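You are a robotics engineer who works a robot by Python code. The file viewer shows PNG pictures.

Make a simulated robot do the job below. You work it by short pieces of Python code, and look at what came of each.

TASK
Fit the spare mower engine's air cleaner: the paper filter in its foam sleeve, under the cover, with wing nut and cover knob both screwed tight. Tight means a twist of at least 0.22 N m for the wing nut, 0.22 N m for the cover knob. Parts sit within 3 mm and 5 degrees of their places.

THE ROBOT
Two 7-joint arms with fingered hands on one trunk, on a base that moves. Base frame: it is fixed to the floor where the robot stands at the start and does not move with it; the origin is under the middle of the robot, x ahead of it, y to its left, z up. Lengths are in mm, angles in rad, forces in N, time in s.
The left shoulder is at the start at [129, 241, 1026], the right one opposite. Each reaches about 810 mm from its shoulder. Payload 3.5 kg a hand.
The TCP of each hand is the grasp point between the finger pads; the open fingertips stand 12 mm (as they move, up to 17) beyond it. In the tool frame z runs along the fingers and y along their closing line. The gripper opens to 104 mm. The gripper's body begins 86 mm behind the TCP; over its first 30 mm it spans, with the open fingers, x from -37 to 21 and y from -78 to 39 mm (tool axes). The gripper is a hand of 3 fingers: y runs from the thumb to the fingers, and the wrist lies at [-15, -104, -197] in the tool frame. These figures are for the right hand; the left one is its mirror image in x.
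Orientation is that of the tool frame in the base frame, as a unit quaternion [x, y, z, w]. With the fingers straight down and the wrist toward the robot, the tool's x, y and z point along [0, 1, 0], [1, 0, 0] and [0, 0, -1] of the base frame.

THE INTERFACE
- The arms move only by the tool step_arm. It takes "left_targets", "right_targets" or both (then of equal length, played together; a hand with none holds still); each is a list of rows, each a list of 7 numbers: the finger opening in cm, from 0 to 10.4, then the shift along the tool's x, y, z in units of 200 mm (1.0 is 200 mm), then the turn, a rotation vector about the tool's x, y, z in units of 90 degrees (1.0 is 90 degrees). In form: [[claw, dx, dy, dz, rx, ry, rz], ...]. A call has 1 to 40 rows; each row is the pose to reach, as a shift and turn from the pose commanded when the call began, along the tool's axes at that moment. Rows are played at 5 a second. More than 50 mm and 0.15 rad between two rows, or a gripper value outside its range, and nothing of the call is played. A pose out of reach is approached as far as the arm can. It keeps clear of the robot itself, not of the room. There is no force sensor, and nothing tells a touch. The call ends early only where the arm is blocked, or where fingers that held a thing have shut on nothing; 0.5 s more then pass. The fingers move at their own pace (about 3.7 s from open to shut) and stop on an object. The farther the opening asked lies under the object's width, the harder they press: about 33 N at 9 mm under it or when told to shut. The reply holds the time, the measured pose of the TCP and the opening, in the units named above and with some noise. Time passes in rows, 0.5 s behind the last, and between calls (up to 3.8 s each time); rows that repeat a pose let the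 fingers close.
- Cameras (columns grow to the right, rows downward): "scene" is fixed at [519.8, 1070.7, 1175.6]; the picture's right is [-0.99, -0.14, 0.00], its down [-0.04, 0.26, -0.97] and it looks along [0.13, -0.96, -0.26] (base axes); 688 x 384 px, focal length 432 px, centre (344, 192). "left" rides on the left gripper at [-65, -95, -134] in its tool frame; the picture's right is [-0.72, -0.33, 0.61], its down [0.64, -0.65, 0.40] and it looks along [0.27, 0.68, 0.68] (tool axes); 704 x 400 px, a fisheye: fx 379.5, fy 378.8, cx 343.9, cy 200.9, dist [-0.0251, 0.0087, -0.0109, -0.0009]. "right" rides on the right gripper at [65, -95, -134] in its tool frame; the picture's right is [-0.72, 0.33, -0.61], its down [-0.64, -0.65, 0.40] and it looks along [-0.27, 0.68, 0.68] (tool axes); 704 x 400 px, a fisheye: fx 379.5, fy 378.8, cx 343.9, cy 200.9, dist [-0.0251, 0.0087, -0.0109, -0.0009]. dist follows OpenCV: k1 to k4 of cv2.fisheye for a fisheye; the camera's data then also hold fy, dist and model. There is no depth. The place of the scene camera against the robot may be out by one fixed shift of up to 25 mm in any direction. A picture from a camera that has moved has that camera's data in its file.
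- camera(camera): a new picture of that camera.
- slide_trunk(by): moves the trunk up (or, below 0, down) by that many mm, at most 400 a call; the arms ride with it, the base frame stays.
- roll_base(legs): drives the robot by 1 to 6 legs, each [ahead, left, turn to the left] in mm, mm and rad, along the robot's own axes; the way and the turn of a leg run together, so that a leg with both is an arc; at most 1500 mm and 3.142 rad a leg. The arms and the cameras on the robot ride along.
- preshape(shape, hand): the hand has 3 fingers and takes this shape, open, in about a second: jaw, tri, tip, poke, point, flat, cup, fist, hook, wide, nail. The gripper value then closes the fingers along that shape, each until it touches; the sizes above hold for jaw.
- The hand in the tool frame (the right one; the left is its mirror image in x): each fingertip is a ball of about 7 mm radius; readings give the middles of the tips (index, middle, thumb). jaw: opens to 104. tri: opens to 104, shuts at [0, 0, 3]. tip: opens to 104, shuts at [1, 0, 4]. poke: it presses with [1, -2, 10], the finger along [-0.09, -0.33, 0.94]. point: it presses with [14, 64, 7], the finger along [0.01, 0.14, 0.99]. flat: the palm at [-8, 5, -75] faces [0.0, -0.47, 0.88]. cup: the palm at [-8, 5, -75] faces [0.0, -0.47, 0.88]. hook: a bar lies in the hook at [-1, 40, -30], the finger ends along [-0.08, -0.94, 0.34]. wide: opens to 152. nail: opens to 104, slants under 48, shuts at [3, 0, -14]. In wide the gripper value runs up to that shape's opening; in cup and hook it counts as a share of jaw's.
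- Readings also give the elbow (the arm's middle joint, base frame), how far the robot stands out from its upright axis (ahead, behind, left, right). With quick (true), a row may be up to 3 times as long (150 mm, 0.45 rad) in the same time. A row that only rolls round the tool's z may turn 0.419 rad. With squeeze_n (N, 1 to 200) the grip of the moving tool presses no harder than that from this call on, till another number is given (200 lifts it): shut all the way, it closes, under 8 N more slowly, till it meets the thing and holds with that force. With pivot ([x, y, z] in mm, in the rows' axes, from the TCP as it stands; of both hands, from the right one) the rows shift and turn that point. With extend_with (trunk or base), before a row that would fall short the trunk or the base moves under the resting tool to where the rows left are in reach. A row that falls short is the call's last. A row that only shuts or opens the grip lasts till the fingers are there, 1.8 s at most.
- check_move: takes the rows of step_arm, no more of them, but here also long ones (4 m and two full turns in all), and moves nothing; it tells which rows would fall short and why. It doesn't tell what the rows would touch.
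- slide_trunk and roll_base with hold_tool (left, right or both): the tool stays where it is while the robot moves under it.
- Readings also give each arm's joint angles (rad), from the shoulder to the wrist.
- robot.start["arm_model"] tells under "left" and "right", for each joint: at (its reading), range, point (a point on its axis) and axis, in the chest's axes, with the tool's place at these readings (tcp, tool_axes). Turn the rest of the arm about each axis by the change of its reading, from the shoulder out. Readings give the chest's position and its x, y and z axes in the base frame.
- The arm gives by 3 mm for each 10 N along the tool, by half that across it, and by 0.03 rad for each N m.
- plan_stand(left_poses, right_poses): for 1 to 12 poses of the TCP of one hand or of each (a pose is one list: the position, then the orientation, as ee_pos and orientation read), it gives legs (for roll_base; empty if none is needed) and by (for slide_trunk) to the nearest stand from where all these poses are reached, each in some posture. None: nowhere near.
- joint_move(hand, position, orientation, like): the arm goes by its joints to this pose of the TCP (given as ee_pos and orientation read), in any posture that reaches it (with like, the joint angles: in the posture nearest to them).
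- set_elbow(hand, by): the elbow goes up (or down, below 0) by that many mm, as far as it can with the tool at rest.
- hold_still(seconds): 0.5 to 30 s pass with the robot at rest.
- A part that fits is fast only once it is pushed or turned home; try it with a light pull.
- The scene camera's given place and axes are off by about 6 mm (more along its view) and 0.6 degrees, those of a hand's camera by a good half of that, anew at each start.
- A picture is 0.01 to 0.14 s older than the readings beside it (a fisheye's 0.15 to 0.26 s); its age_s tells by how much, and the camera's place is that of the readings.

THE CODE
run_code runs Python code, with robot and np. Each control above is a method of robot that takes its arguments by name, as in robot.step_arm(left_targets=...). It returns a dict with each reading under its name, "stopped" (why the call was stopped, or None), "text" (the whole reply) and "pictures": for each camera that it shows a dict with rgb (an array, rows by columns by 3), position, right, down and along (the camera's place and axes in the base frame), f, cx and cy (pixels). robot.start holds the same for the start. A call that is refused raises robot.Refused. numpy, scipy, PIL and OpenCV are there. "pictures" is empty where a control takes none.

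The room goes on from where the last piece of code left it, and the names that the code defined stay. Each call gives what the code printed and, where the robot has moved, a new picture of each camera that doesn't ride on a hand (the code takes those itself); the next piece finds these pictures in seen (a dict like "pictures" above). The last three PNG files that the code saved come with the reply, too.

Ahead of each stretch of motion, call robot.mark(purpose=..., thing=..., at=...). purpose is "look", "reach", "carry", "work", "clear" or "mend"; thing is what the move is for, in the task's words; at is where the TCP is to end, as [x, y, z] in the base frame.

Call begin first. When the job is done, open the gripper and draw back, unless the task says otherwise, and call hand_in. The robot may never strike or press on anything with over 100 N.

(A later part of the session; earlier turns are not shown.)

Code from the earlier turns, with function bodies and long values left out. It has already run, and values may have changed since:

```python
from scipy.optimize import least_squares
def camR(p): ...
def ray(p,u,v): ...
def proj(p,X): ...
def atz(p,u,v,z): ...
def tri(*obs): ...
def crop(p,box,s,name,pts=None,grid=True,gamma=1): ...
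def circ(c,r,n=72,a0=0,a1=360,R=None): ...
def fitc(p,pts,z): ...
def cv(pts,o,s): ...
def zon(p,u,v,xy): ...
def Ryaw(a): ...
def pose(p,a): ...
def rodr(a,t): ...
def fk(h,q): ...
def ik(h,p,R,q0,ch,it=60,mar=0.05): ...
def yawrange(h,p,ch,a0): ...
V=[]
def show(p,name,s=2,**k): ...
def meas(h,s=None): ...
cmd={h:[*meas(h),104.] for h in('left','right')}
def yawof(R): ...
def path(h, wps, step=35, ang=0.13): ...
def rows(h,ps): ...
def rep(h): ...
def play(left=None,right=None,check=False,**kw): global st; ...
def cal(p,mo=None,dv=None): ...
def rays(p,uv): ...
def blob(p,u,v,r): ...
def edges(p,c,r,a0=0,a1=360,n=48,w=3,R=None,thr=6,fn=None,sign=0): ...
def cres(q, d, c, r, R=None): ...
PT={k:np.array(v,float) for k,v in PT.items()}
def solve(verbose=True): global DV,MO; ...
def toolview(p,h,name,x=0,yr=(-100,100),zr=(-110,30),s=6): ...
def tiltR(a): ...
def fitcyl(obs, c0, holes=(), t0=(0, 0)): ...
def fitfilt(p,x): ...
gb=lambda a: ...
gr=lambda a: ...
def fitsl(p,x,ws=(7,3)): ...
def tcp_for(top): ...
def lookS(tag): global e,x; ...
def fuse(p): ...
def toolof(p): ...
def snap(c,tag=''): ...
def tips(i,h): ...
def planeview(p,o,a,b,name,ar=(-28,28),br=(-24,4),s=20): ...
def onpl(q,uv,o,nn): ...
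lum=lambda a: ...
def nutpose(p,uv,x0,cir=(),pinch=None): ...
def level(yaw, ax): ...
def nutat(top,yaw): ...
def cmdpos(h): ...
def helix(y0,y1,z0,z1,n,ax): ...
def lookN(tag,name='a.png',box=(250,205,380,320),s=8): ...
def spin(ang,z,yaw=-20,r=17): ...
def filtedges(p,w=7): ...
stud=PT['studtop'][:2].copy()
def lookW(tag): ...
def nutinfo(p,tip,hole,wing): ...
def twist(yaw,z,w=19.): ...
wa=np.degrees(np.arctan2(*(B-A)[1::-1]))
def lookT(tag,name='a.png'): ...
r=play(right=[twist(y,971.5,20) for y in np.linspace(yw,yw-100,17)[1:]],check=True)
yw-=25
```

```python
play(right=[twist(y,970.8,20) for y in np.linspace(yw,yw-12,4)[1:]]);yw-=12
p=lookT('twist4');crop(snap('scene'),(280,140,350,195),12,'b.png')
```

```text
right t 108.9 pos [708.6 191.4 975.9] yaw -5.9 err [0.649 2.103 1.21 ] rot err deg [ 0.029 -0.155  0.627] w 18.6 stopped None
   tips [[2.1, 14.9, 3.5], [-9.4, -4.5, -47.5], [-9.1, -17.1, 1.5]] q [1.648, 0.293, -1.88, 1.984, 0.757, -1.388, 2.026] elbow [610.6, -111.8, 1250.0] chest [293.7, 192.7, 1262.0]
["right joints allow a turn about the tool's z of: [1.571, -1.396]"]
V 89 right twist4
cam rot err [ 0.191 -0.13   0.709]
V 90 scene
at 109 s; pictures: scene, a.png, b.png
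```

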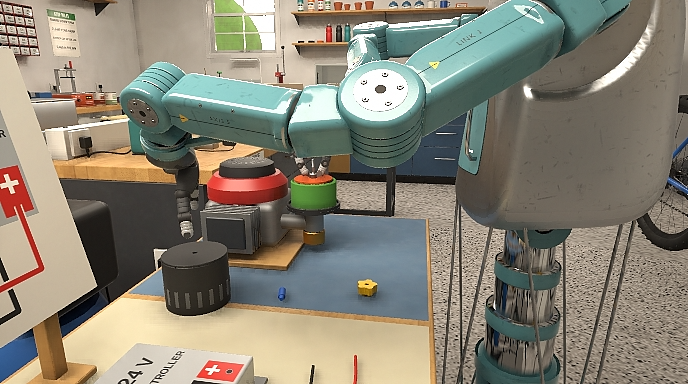

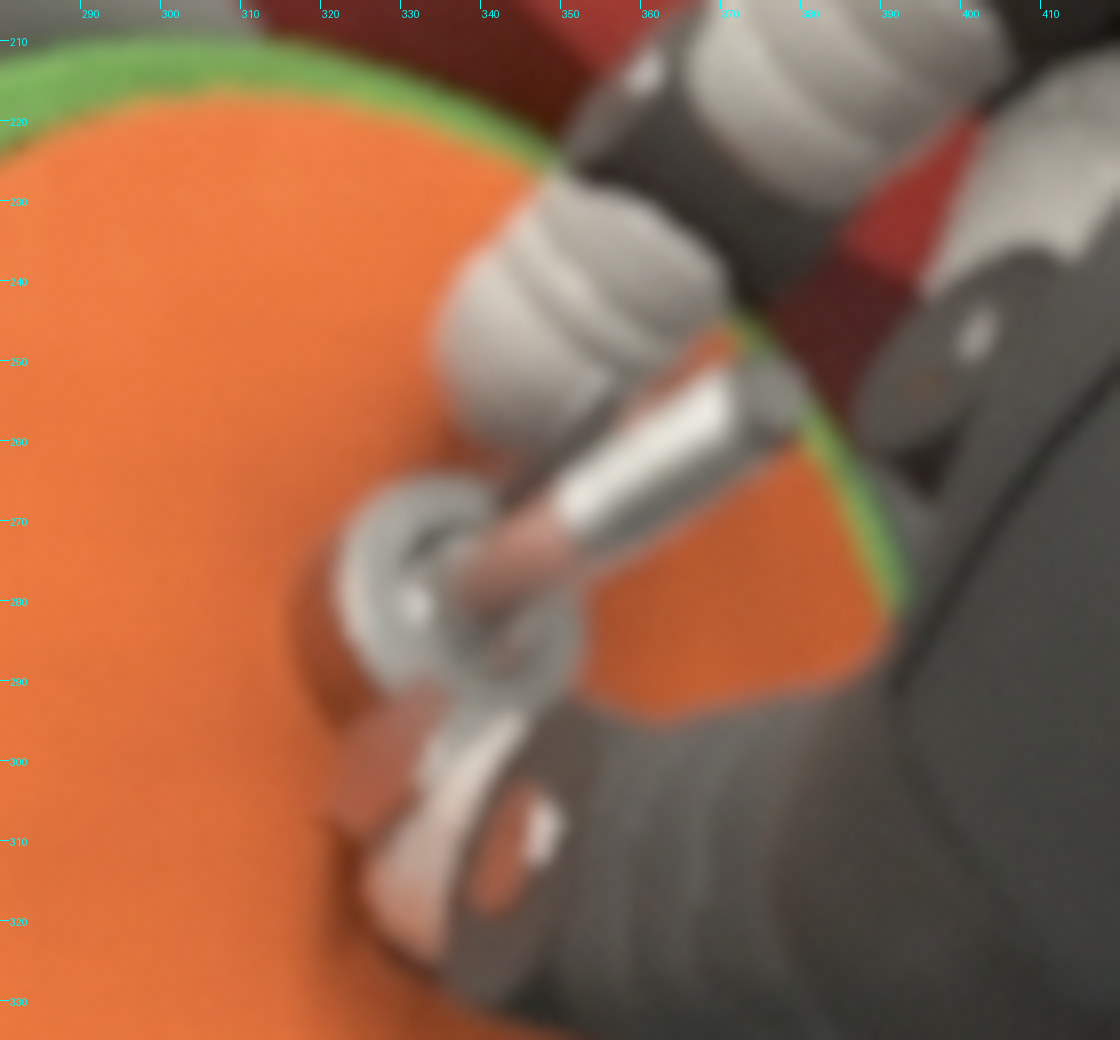

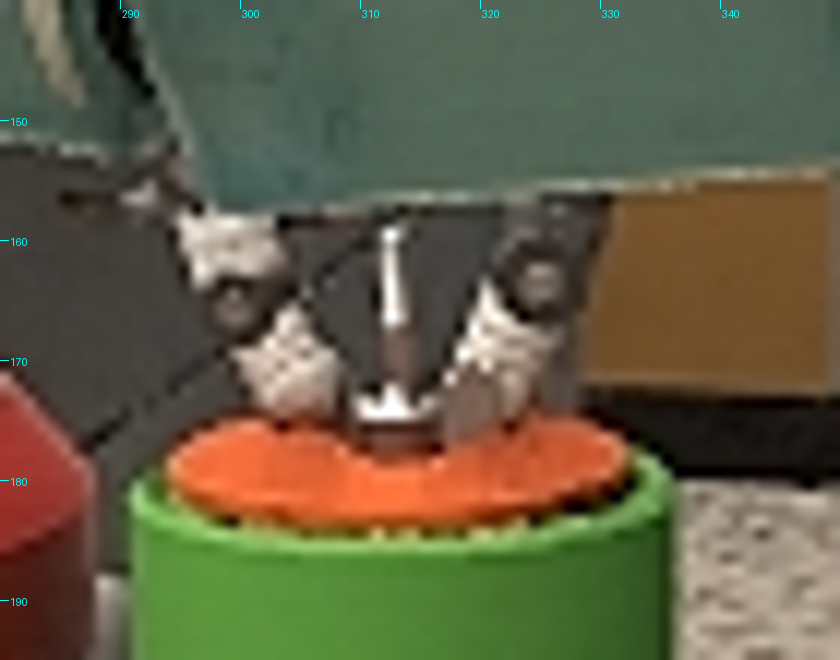

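```python
play(right=[twist(y,970.6,20) for y in np.linspace(yw,yw-12,4)[1:]]);yw-=12
p=lookT('twist5');crop(snap('scene'),(280,140,350,195),12,'b.png')
```

```text
right t 109.9 pos [709.4 192.4 974.8] yaw -17.6 err [1.583 3.373 0.31 ] rot err deg [ 0.204 -0.516  0.923] w 18.6 stopped None
   tips [[2.2, 16.0, 4.0], [-9.4, -4.5, -47.5], [-10.9, -16.4, 0.6]] q [1.621, 0.22, -1.854, 1.939, 0.794, -1.543, 2.194] elbow [612.7, -86.5, 1243.5] chest [293.7, 192.7, 1262.5]
["right joints allow a turn about the tool's z of: [1.222, -1.745]"]
V 91 right twist5
cam rot err [ 0.244 -0.496  0.988]
V 92 scene
at 110 s; pictures: scene, a.png, b.png
```

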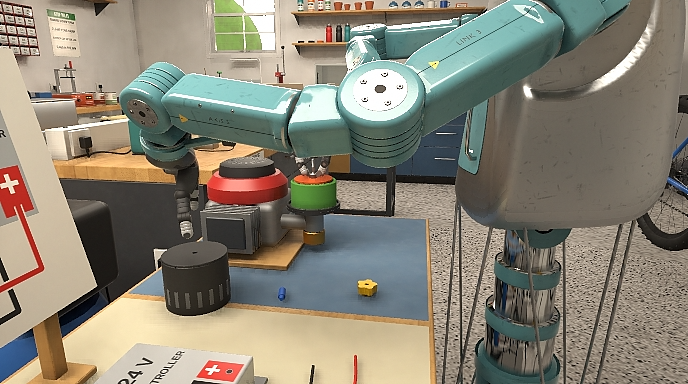

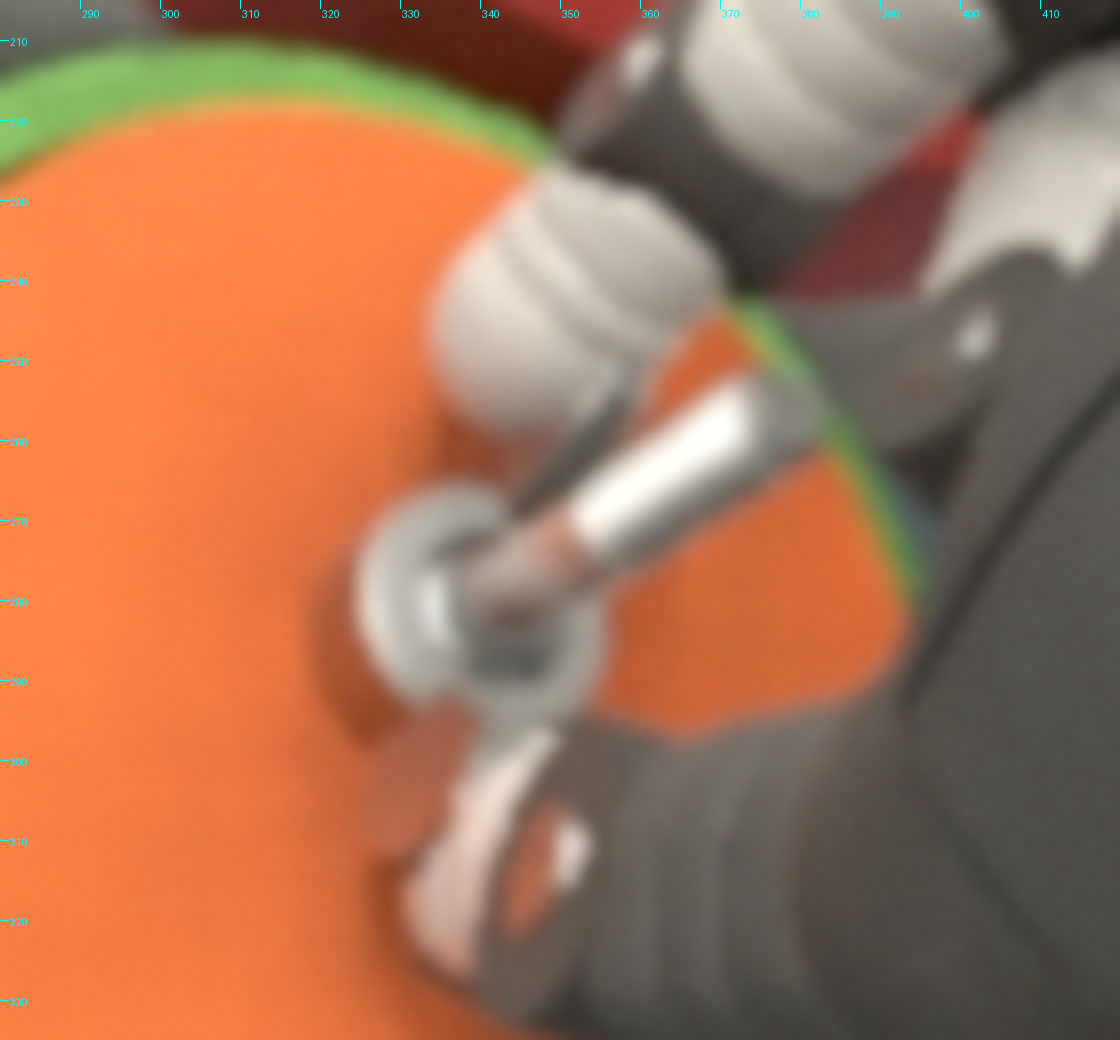

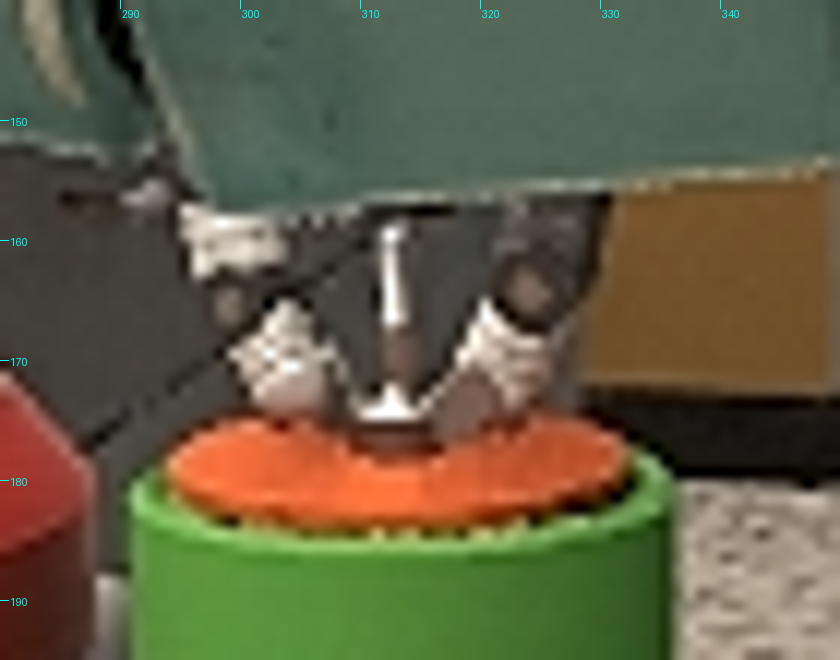

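```python
ps=[twist(y,971,20) for y in np.linspace(yw,30,7)[1:]]
sv=list(cmd['right']);cmd['right']=list(ps[-1]);ps+=path('right',[(*twist(33,1025,30),20),([600,-30,1030],50,60,42)]);cmd['right']=sv
r=play(right=ps,check=True)
if 'every row is in reach' in r['text']:
    robot.mark(purpose='clear',thing='wing nut',at=[600,-30,1030])
    play(right=ps);p=snap('right','park');crop(p,(260,20,420,160),7,'a.png');crop(snap('scene'),(280,140,350,220),12,'b.png')
    p=snap('left','over cover');q=cal(p);u=blob(p,*proj(q,PT['cover'])[0],10);print(u,proj(q,PT['cover']),PT['cover'])
    crop(p,(330,195,545,400),5,'c.png',np.vstack([proj(q,circ(PT['cover'],51.5)),proj(q,circ([*PT['cover'][:2],800],52.5))]),gamma=.7)
```

```text
15 rows: every row is in reach
right fingertips at the last pose, as now bent (base frame): [[609.0, -16.0, 1025.0], [604.0, -38.0, 1077.0], [597.0, -50.0, 1028.0]]
right t 113.3 pos [ 599.9  -26.8 1030.8] yaw 50.0 err [-0.1  3.2  0.8] rot err deg [ 0.205 -0.44   0.014] w 58.1 stopped None
   tips [[0.2, 36.9, 3.5], [-9.4, -4.1, -46.7], [0.3, -38.5, 3.0]] q [2.037, 1.419, -2.129, 2.484, 1.297, -0.778, 0.264] elbow [380.8, -341.7, 1273.5] chest [293.2, 192.0, 1263.7]
["right joints allow a turn about the tool's z of: [0.0, -3.665]"]
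V 93 right park
V 94 scene 
V 95 left over cover
(np.float64(416.03882684903544), np.float64(292.7463590399915)) [[415.354 292.5  ]] [854.995 436.896 885.704]
at 113 s; pictures: scene, a.png, b.png, c.png
```

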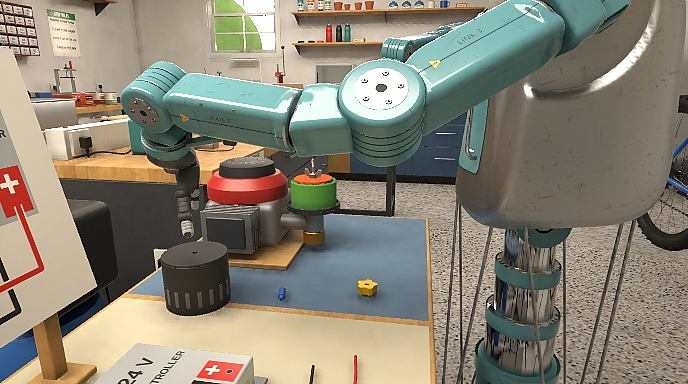

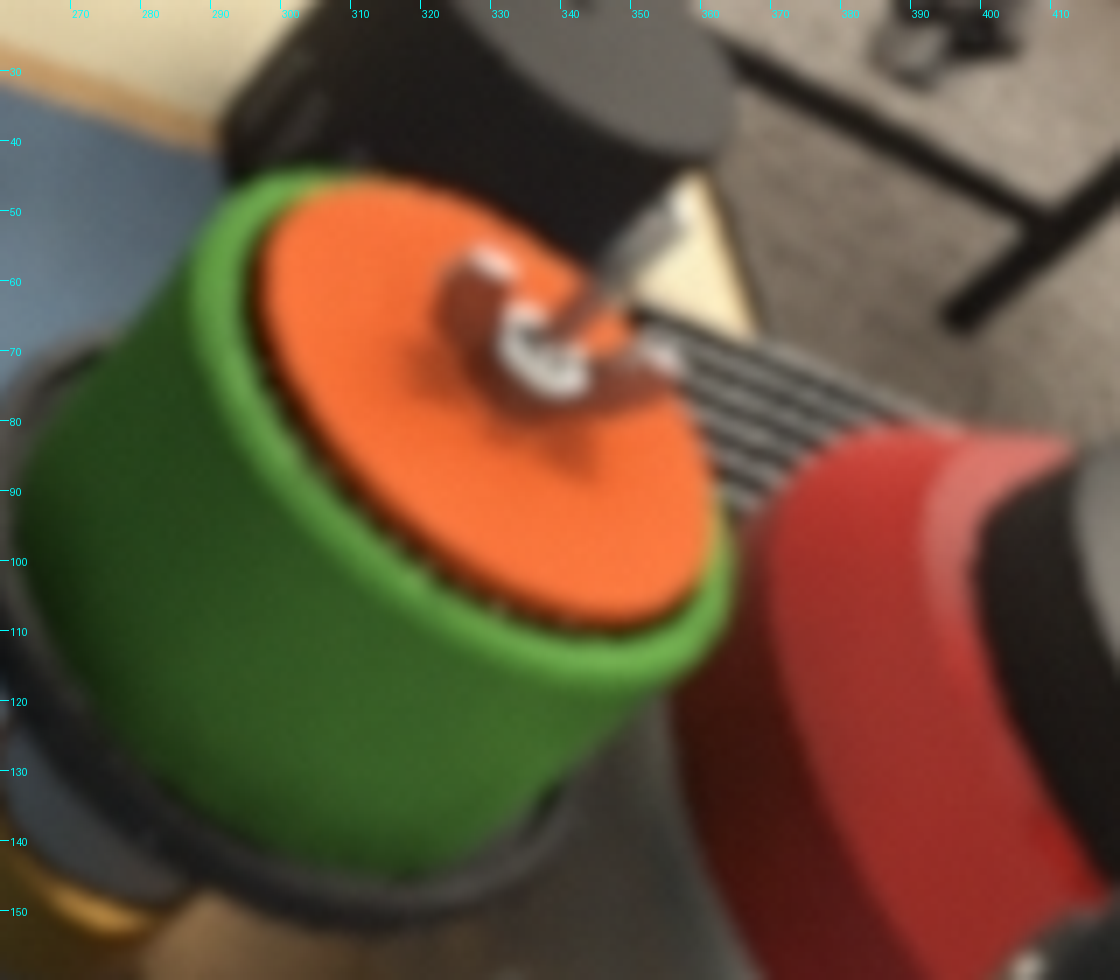

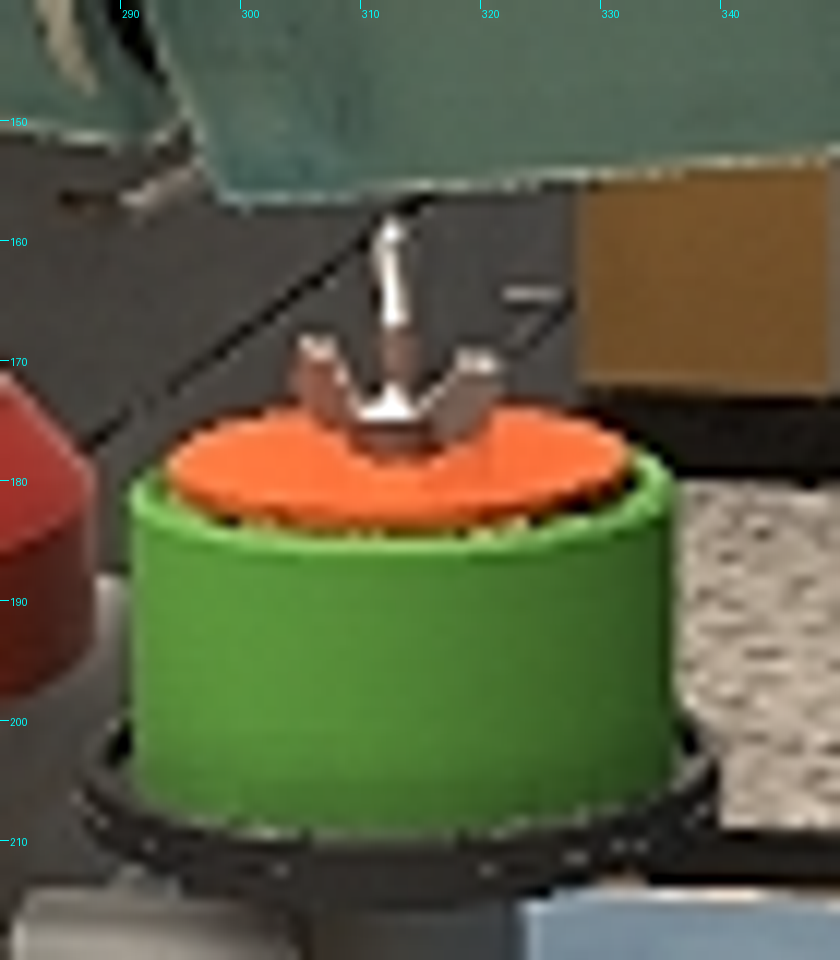

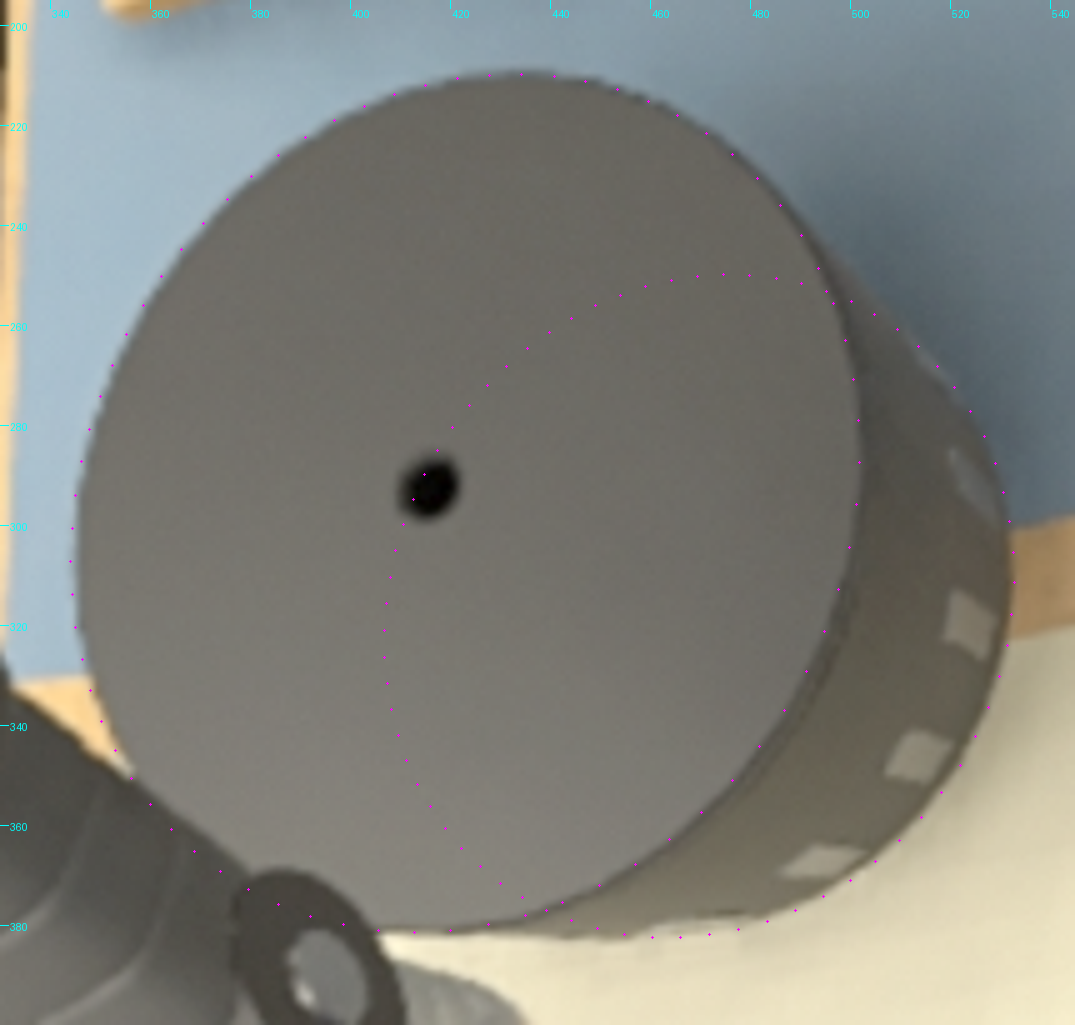

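```python
def fitcov(p,x,ws=(6,3),hole=True):
    t,Rt=toolof(p);ya=yawof(Rt)+65
    for w in ws:
        R=tiltR(x[3:]);a=R[:,2]
        e1=edges(p,x[:3],51.5,ya+205,ya+345,w=w,n=36,R=R,thr=4);e1b=edges(p,x[:3],51.5,ya+150,ya+205,w=w,n=12,R=R,thr=3,sign=-1)
        e2=edges(p,x[:3]-85*a,52.2,ya+150,ya+225,w=w,n=24,R=R,thr=4)
        x=fitcyl([o for o in[(p,e1,0,51.5),(p,e1b,0,51.5),(p,e2,-85,52.2)] if len(o[1])],x[:3],[(p,blob(p,*proj(cal(p),x[:3])[0],14))] if hole else (),x[3:])
    print('  tool',Rt.T@(x[:3]-t));return x,np.vstack([e for e in(e1,e1b,e2) if len(e)])
p=V[95];x,e=fitcov(p,np.r_[PT['cover'],0,0]);t,R=toolof(p)
cv_=atz(cal(p),*u,885.3);dlt=cv_-R@[1.7,-1.2,-6]-t;print(dlt)
tg=cmd['left'][0]+dlt
robot.mark(purpose='reach',thing='cover',at=list(map(float,t+dlt)))
play(left=path('left',[(tg+[0,0,20],None,128,15),(tg,None,128,7)]))
p=snap('left','at cover');x,e=fitcov(p,x);crop(p,(260,150,520,400),4,'a.png',e,gamma=.7);crop(snap('scene'),(140,190,250,325),7,'b.png')
```

```text
fit [854.736 436.21  885.497] tilt deg [ 0.967 -0.091] rms 0.85
fit [854.846 436.092 885.179] tilt deg [ 0.8  -0.07] rms 0.58
  tool [-2.799  0.768 54.85 ]
[ -3.515  -2.903 -60.711]
left t 114.8 pos [852.2 434.  881.3] yaw -65.3 err [ 0.715 -1.097 -2.989] rot err deg [ 0.062  0.249 -0.29 ] w 128.6 stopped None
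   tips [[-6.5, 69.9, -4.6], [10.6, 71.0, -2.8], [0.3, -70.5, -5.5]] q [0.97, 0.436, -0.595, 0.855, 1.29, -1.255, -1.127] elbow [546.1, 546.1, 1104.5] chest [293.5, 191.9, 1263.7]
["left joints allow a turn about the tool's z of: [0.175, -2.793]"]
V 96 left at cover
fit [855.433 437.444 883.403] tilt deg [ 1.22  -0.248] rms 1.50
fit [855.631 437.148 882.776] tilt deg [ 0.984 -0.168] rms 0.91
  tool [ 4.003 -1.325 -1.442]
V 97 scene
at 115 s; pictures: scene, a.png, b.png
```

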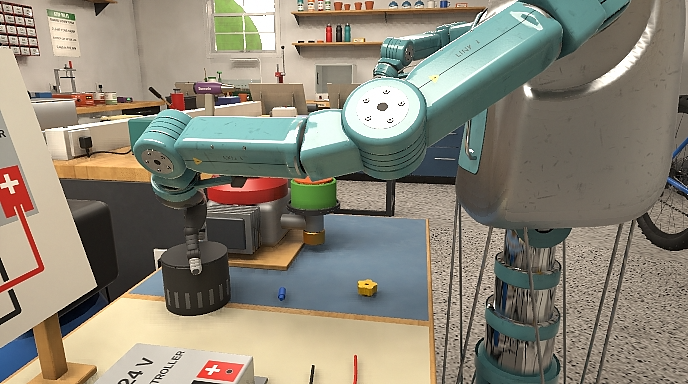

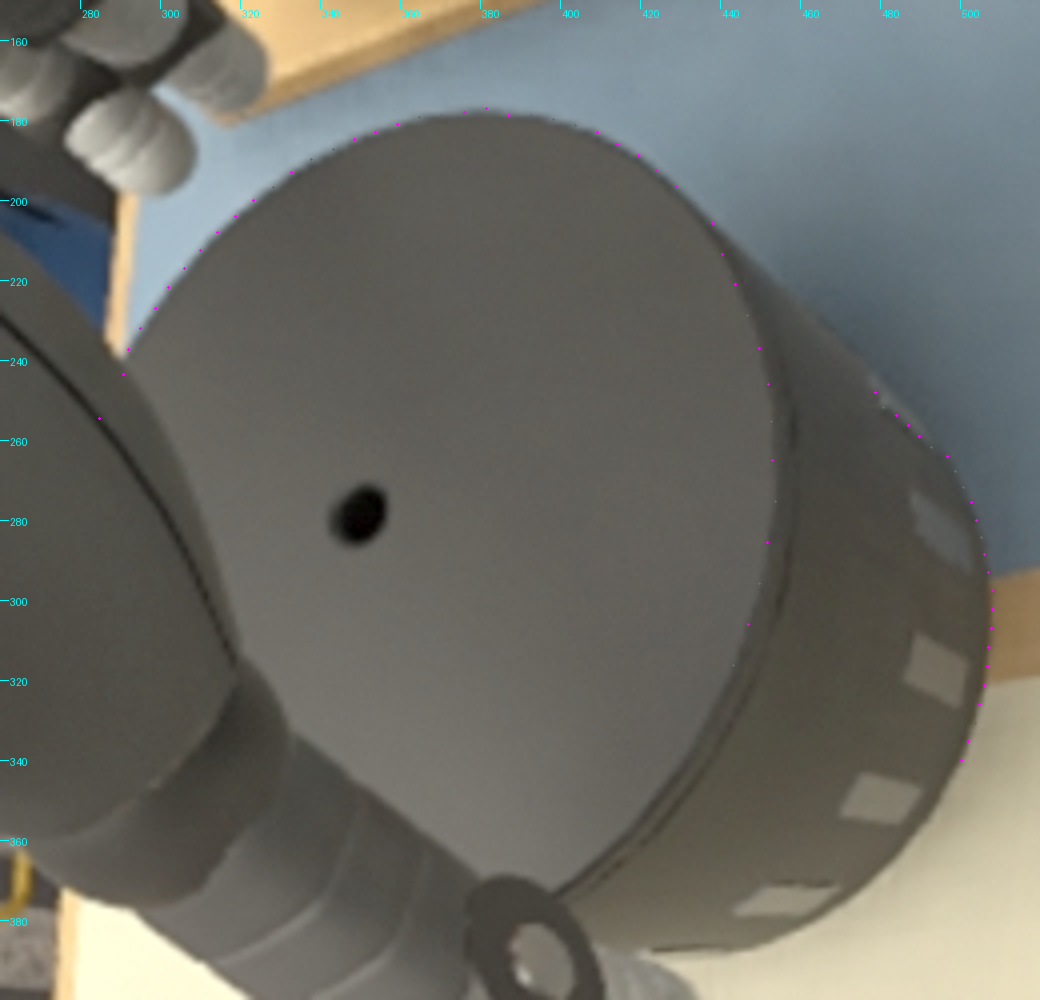

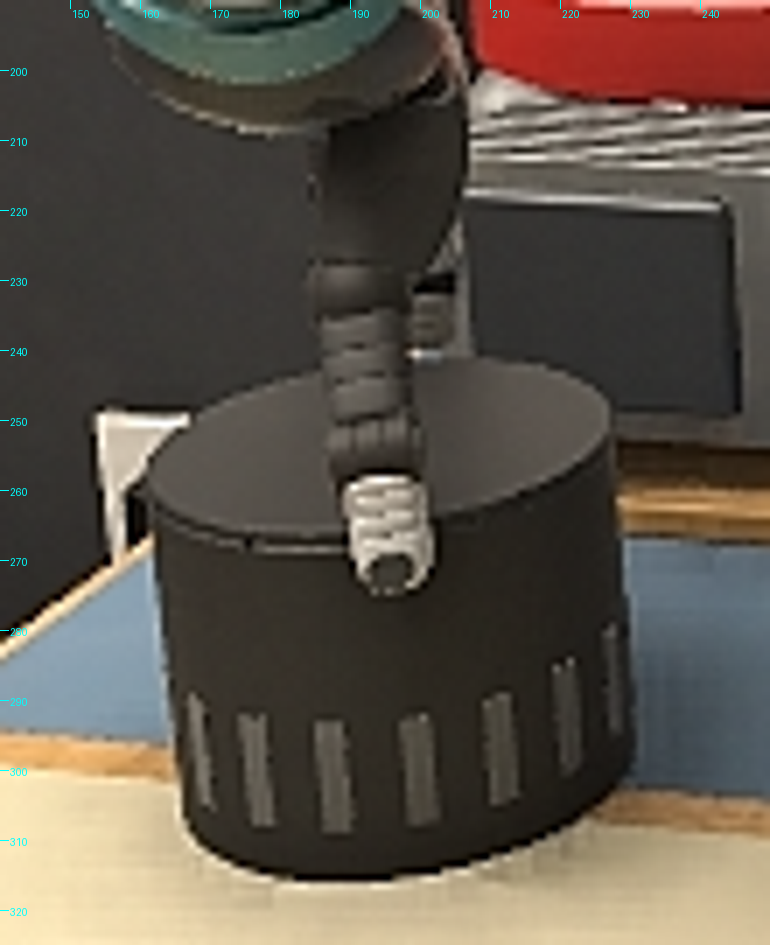

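```python
qs=cal(V[97]);print('thumb',proj(qs,tips(97,'left')[2]),'cover by scene',zon(qs,194.6,252.7,PT['cover'][:2]))
for i in (44,95,96):
    p=V[i];q=cal(p,dv={});c=PT['cover'];t,R=toolof(p)
    e1=np.vstack([edges(p,c,51.5,225,335,w=6,n=36,thr=8),edges(p,c,51.5,145,205,w=4,n=12,thr=3,sign=-1)]);u=blob(p,*proj(q,c)[0],14);d=rays(p,e1)
    s=least_squares(lambda x:np.r_[cres(q,d,x,51.5),proj(q,x)[0]-u],c,loss='soft_l1',f_scale=.4);e2=edges(p,s.x-[0,0,85],52.2,160,205,w=5,n=20,thr=8)
    print(i,s.x,R.T@(s.x-t),np.std(s.fun),s.fun[-2:],[(h,cres(q,rays(p,e2),s.x-[0,0,h],52.2).mean().round(2)) for h in (82,85)])
```

```text
thumb [[195.733 269.607]] cover by scene [854.924 436.858 886.631]
44 [855.825 435.418 885.7  ] [-2.751  1.949 55.366] 0.34298688470454947 [ 0.113 -1.113] [(82, np.float64(0.15)), (85, np.float64(-0.48))]
95 [854.994 436.168 884.768] [-2.631  0.76  55.261] 0.36078516389924836 [-0.019 -1.105] [(82, np.float64(0.81)), (85, np.float64(0.19))]
96 [856.009 437.143 882.063] [ 4.347 -1.161 -0.731] 1.9234492024271497 [-0.185 -1.184] [(82, np.float64(1.32)), (85, np.float64(0.31))]
at 115 s; pictures: none, as the robot has not moved
```

```python
tg=cmd['left'][0]+cmd['left'][1]@[1.2,-1,3]
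play(left=path('left',[(tg,None,92),(None,None,92),(None,None,92)]),squeeze_n=8)
def fitcov(p,x,ws=(7,3),hole=True):
    t,Rt=toolof(p);ya=yawof(Rt)+65
    for w in ws:
        R=tiltR(x[3:]);a=R[:,2]
        e1=edges(p,x[:3],51.5,ya+218,ya+322,w=w,n=36,R=R,thr=5);e1b=edges(p,x[:3],51.5,ya+150,ya+205,w=w,n=12,R=R,thr=3,sign=-1)
        e2=edges(p,x[:3]-84.5*a,52.2,ya+150,ya+205,w=w,n=20,R=R,thr=6)
        x=fitcyl([o for o in[(p,e1,0,51.5),(p,e1b,0,51.5),(p,e2,-84.5,52.2)] if len(o[1])],x[:3],[(p,np.array(blob(p,*proj(cal(p),x[:3])[0],14))-[0,1])] if hole else (),x[3:])
    print('  tool',Rt.T@(x[:3]-t));return x,np.vstack([e for e in(e1,e1b,e2) if len(e)])
fitcov(V[96],np.r_[PT['cover'],0,0])
p=snap('left','grip cover');x,e=fitcov(p,np.r_[PT['cover'],0,0]);crop(p,(260,150,520,400),4,'a.png',e,gamma=.7);crop(snap('scene'),(140,190,250,325),7,'b.png')
```

```text
left t 115.8 pos [852.9 434.9 879.7] yaw -65.3 err [ 0.75  -1.611 -1.589] rot err deg [ 0.174  0.273 -0.29 ] w 102.3 stopped None
   tips [[-6.0, 57.8, 2.9], [10.5, 56.9, 4.2], [0.2, -60.1, 1.5]] q [0.974, 0.431, -0.595, 0.838, 1.29, -1.251, -1.141] elbow [543.7, 543.6, 1102.9] chest [293.2, 192.0, 1263.7]
["left joints allow a turn about the tool's z of: [0.175, -2.793]"]
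fit [855.765 437.327 882.624] tilt deg [0.385 0.133] rms 1.70
fit [855.799 437.202 882.429] tilt deg [0.329 0.129] rms 0.41
  tool [ 4.18  -1.302 -1.097]
V 98 left grip cover
fit [854.572 437.664 886.726] tilt deg [0.194 0.217] rms 1.10
fit [854.607 437.599 886.729] tilt deg [0.368 0.184] rms 0.62
  tool [ 2.075 -1.612 -7.168]
V 99 scene
at 116 s; pictures: scene, a.png, b.png
```

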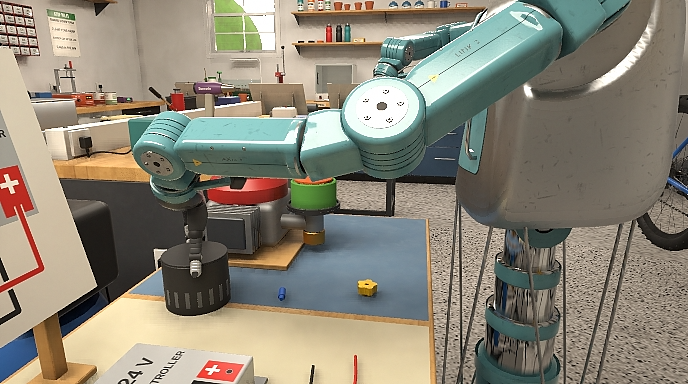

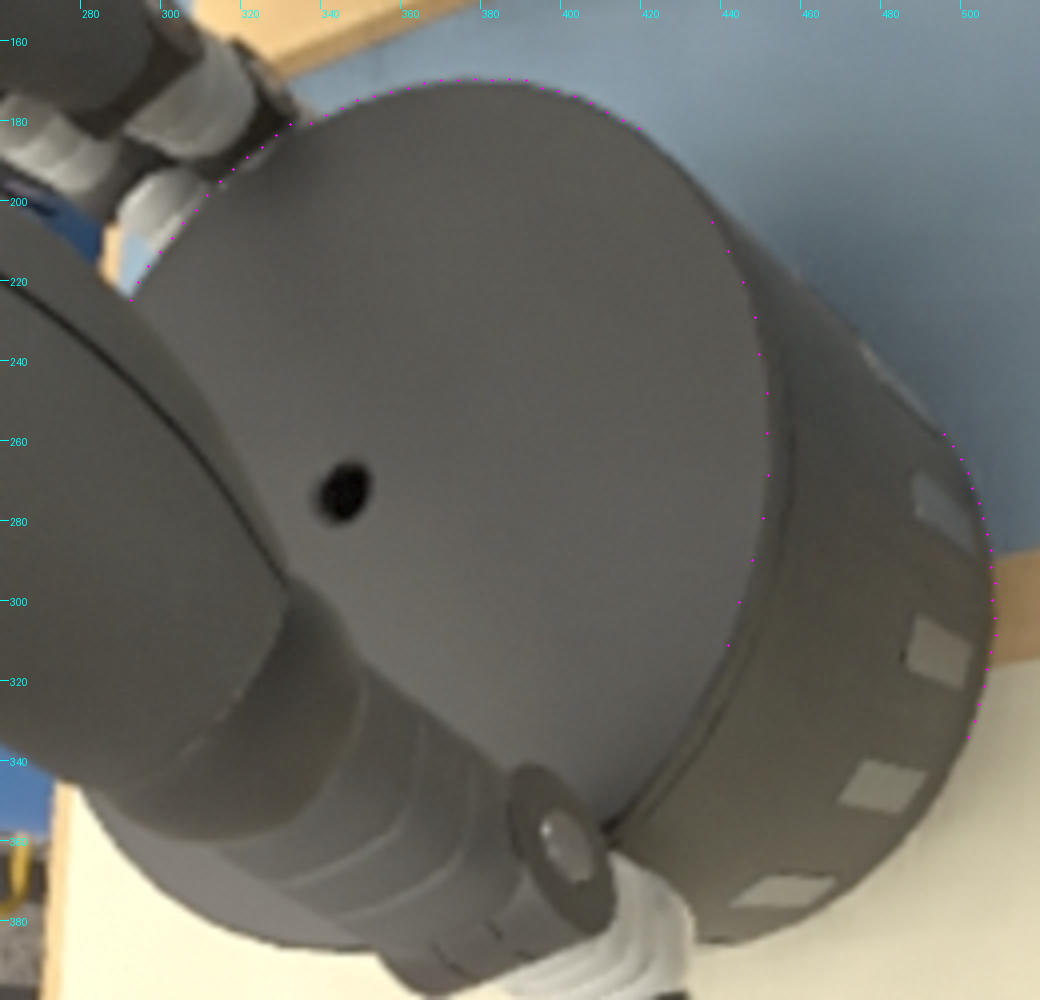

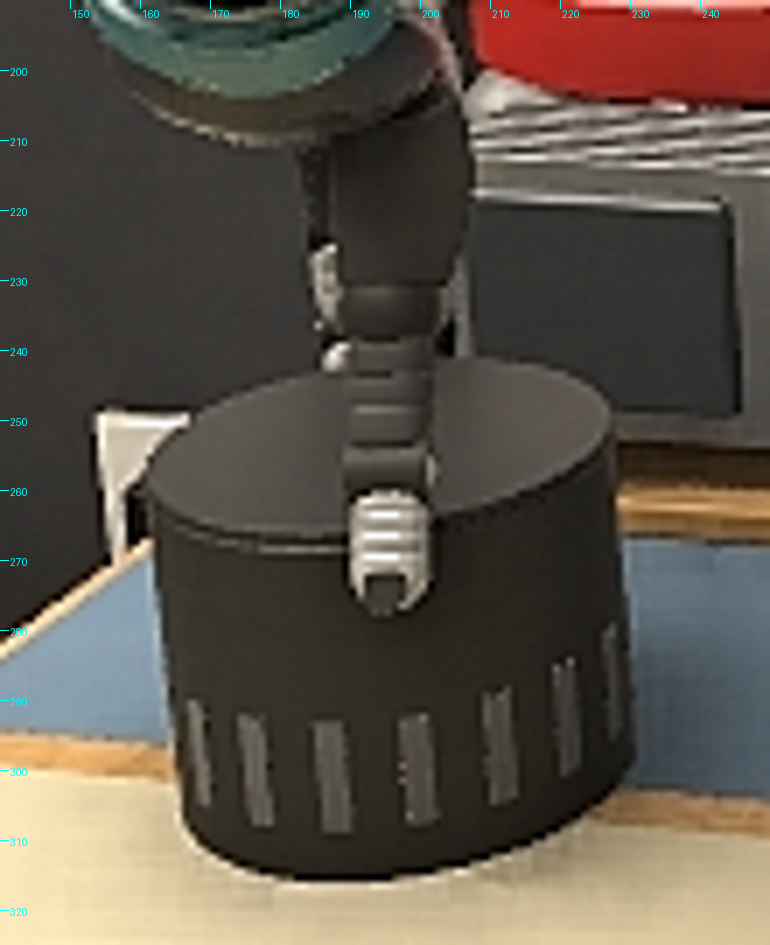

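```python
robot.mark(purpose='carry',thing='cover',at=[705,189,979])
play(left=path('left',[(cmd['left'][0]+[0,0,20],None,None,7)]),squeeze_n=10)
p=snap('left','lift cover');t,R=toolof(p);x,e=fitcov(p,np.r_[t+R@[2,-1.6,-7],0,0]);crop(p,(260,150,540,400),4,'a.png',e,gamma=.7);crop(snap('scene'),(140,190,250,325),7,'b.png')
```

```text
left t 116.9 pos [852.3 435.6 900.8] yaw -65.3 err [ 0.15  -0.911 -0.489] rot err deg [ 0.087  0.137 -0.29 ] w 101.4 stopped None
   tips [[-6.5, 56.9, 3.0], [11.0, 56.3, 4.2], [-0.4, -58.5, 2.0]] q [0.981, 0.457, -0.59, 0.911, 1.288, -1.29, -1.084] elbow [545.3, 553.7, 1103.8] chest [293.4, 191.9, 1263.7]
["left joints allow a turn about the tool's z of: [0.349, -2.793]"]
V 100 left lift cover
fit [854.336 437.501 905.932] tilt deg [-0.049 -0.539] rms 1.27
fit [854.42  437.276 905.703] tilt deg [ 0.3   -0.544] rms 0.52
  tool [ 2.352 -0.141 -5.272]
V 101 scene
at 117 s; pictures: scene, a.png, b.png
```

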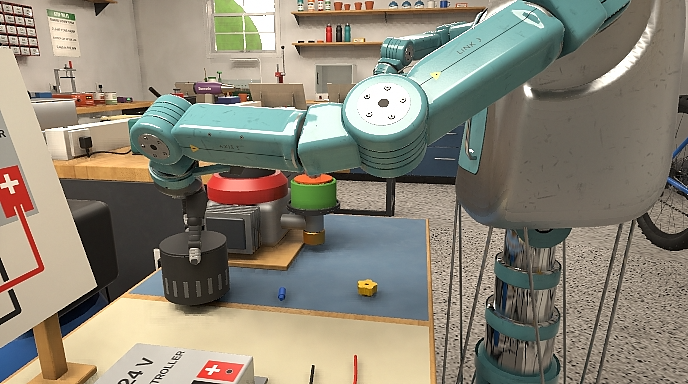

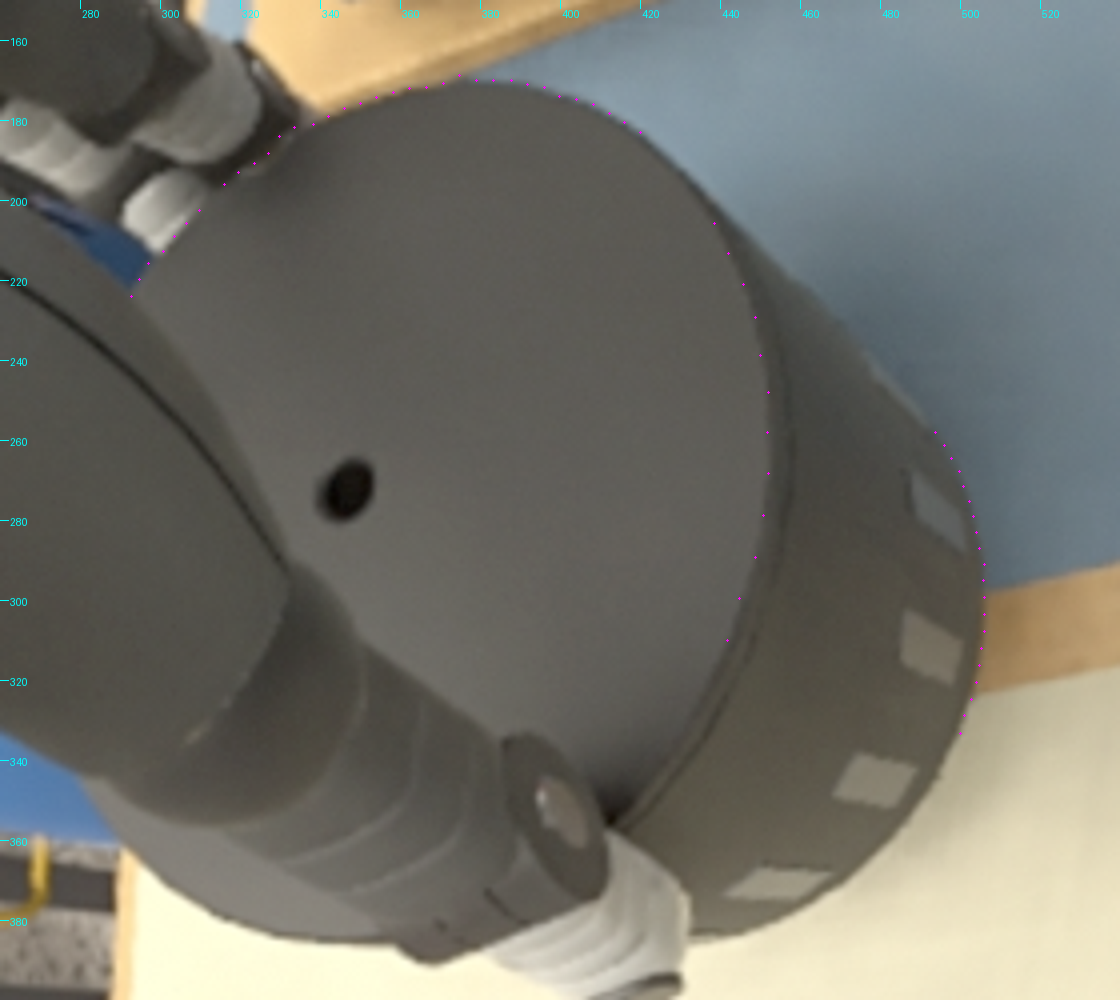

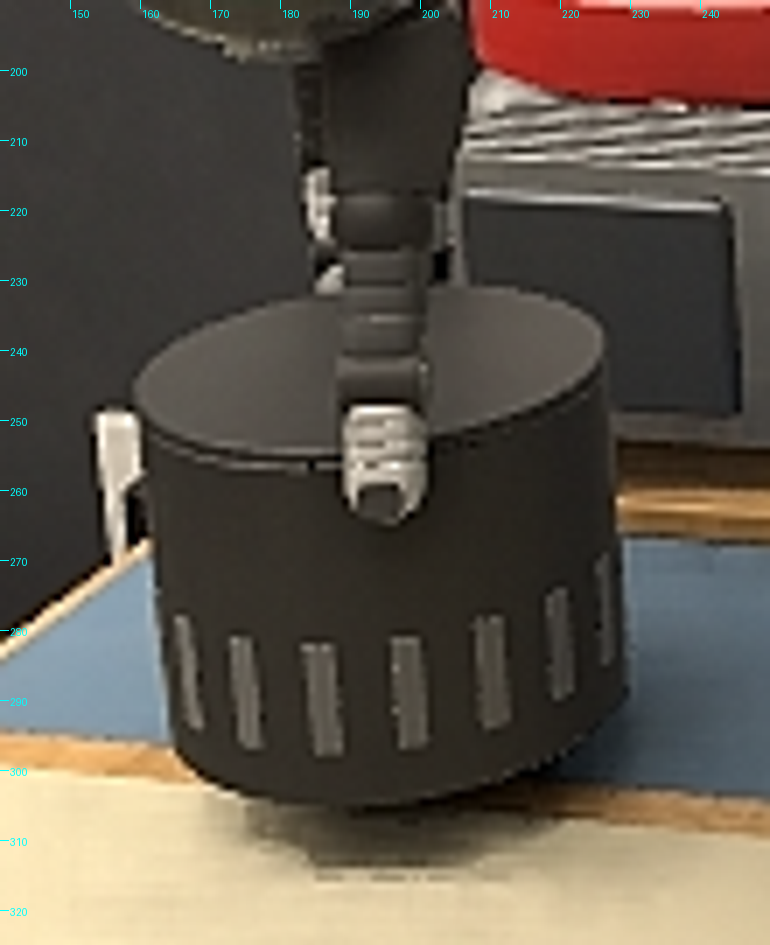

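```python
offC=np.array([2.0,-.7,-6.0]);axC=R.T@(-tiltR(x[3:]-np.radians([.35,.15]))[:,2]);print(axC)
def covat(top,yaw=-85):
    Rc=level(yaw,axC);return np.array(top,float)-Rc@offC,Rc,None
ps=path('left',[(*covat([845,432,960],-67),22),covat([800,385,1060],-72),covat([745,280,1104],-80),(*covat([*stud,1104]),25),(*covat([*stud,1049]),12)],step=30)
r=play(left=ps+path('left',[covat([*stud,980])],step=1000,ang=3),check=True)
def lookC(tag):
    global x,e
    p=snap('left',tag);t,R=toolof(p);x,e=fitcov(p,np.r_[t+R@offC,0,0]);q=cal(p)
    crop(p,(260,150,560,400),4,'a.png',np.vstack([e,proj(q,circ([*stud,906],56.5))]),gamma=.7)
    pr=snap('right',tag);q=cal(pr);crop(pr,(240,0,440,170),6,'b.png',np.vstack([proj(q,circ([*stud,906],56.5)),proj(q,circ(x[:3]-[0,0,85],52.2))]),gamma=.7)
    s=snap('scene');crop(s,(270,115,360,220),9,'c.png',gamma=.8);return p,pr,s
if 'every row is in reach' in r['text']:
    play(left=ps);p,pr,s=lookC('cover over')
```

```text
[0.014 0.008 1.   ]
22 rows: every row is in reach
left fingertips at the last pose, as now bent (base frame): [[704.0, 131.0, 969.0], [721.0, 134.0, 968.0], [700.0, 246.0, 971.0]]
left t 121.4 pos [ 704.7  187.2 1041.7] yaw -85.2 err [-0.18  -2.306 -1.324] rot err deg [ 0.024  0.318 -0.184] w 99.5 stopped None
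   tips [[-6.5, 56.9, 3.0], [11.0, 56.3, 4.2], [-0.4, -58.5, 2.0]] q [1.051, 0.258, -0.815, 1.698, 1.237, -1.543, -0.375] elbow [569.1, 490.5, 1109.1] chest [293.5, 190.5, 1261.6]
["left joints allow a turn about the tool's z of: [2.443, -3.316]"]
V 102 left cover over
fit [ 708.015  187.89  1044.159] tilt deg [-1.452  0.542] rms 2.11
fit [ 707.953  187.956 1044.426] tilt deg [-0.985  0.044] rms 0.83
  tool [ 2.921 -0.588 -3.305]
V 103 right cover over
V 104 scene
at 121 s; pictures: scene, a.png, b.png, c.png
```

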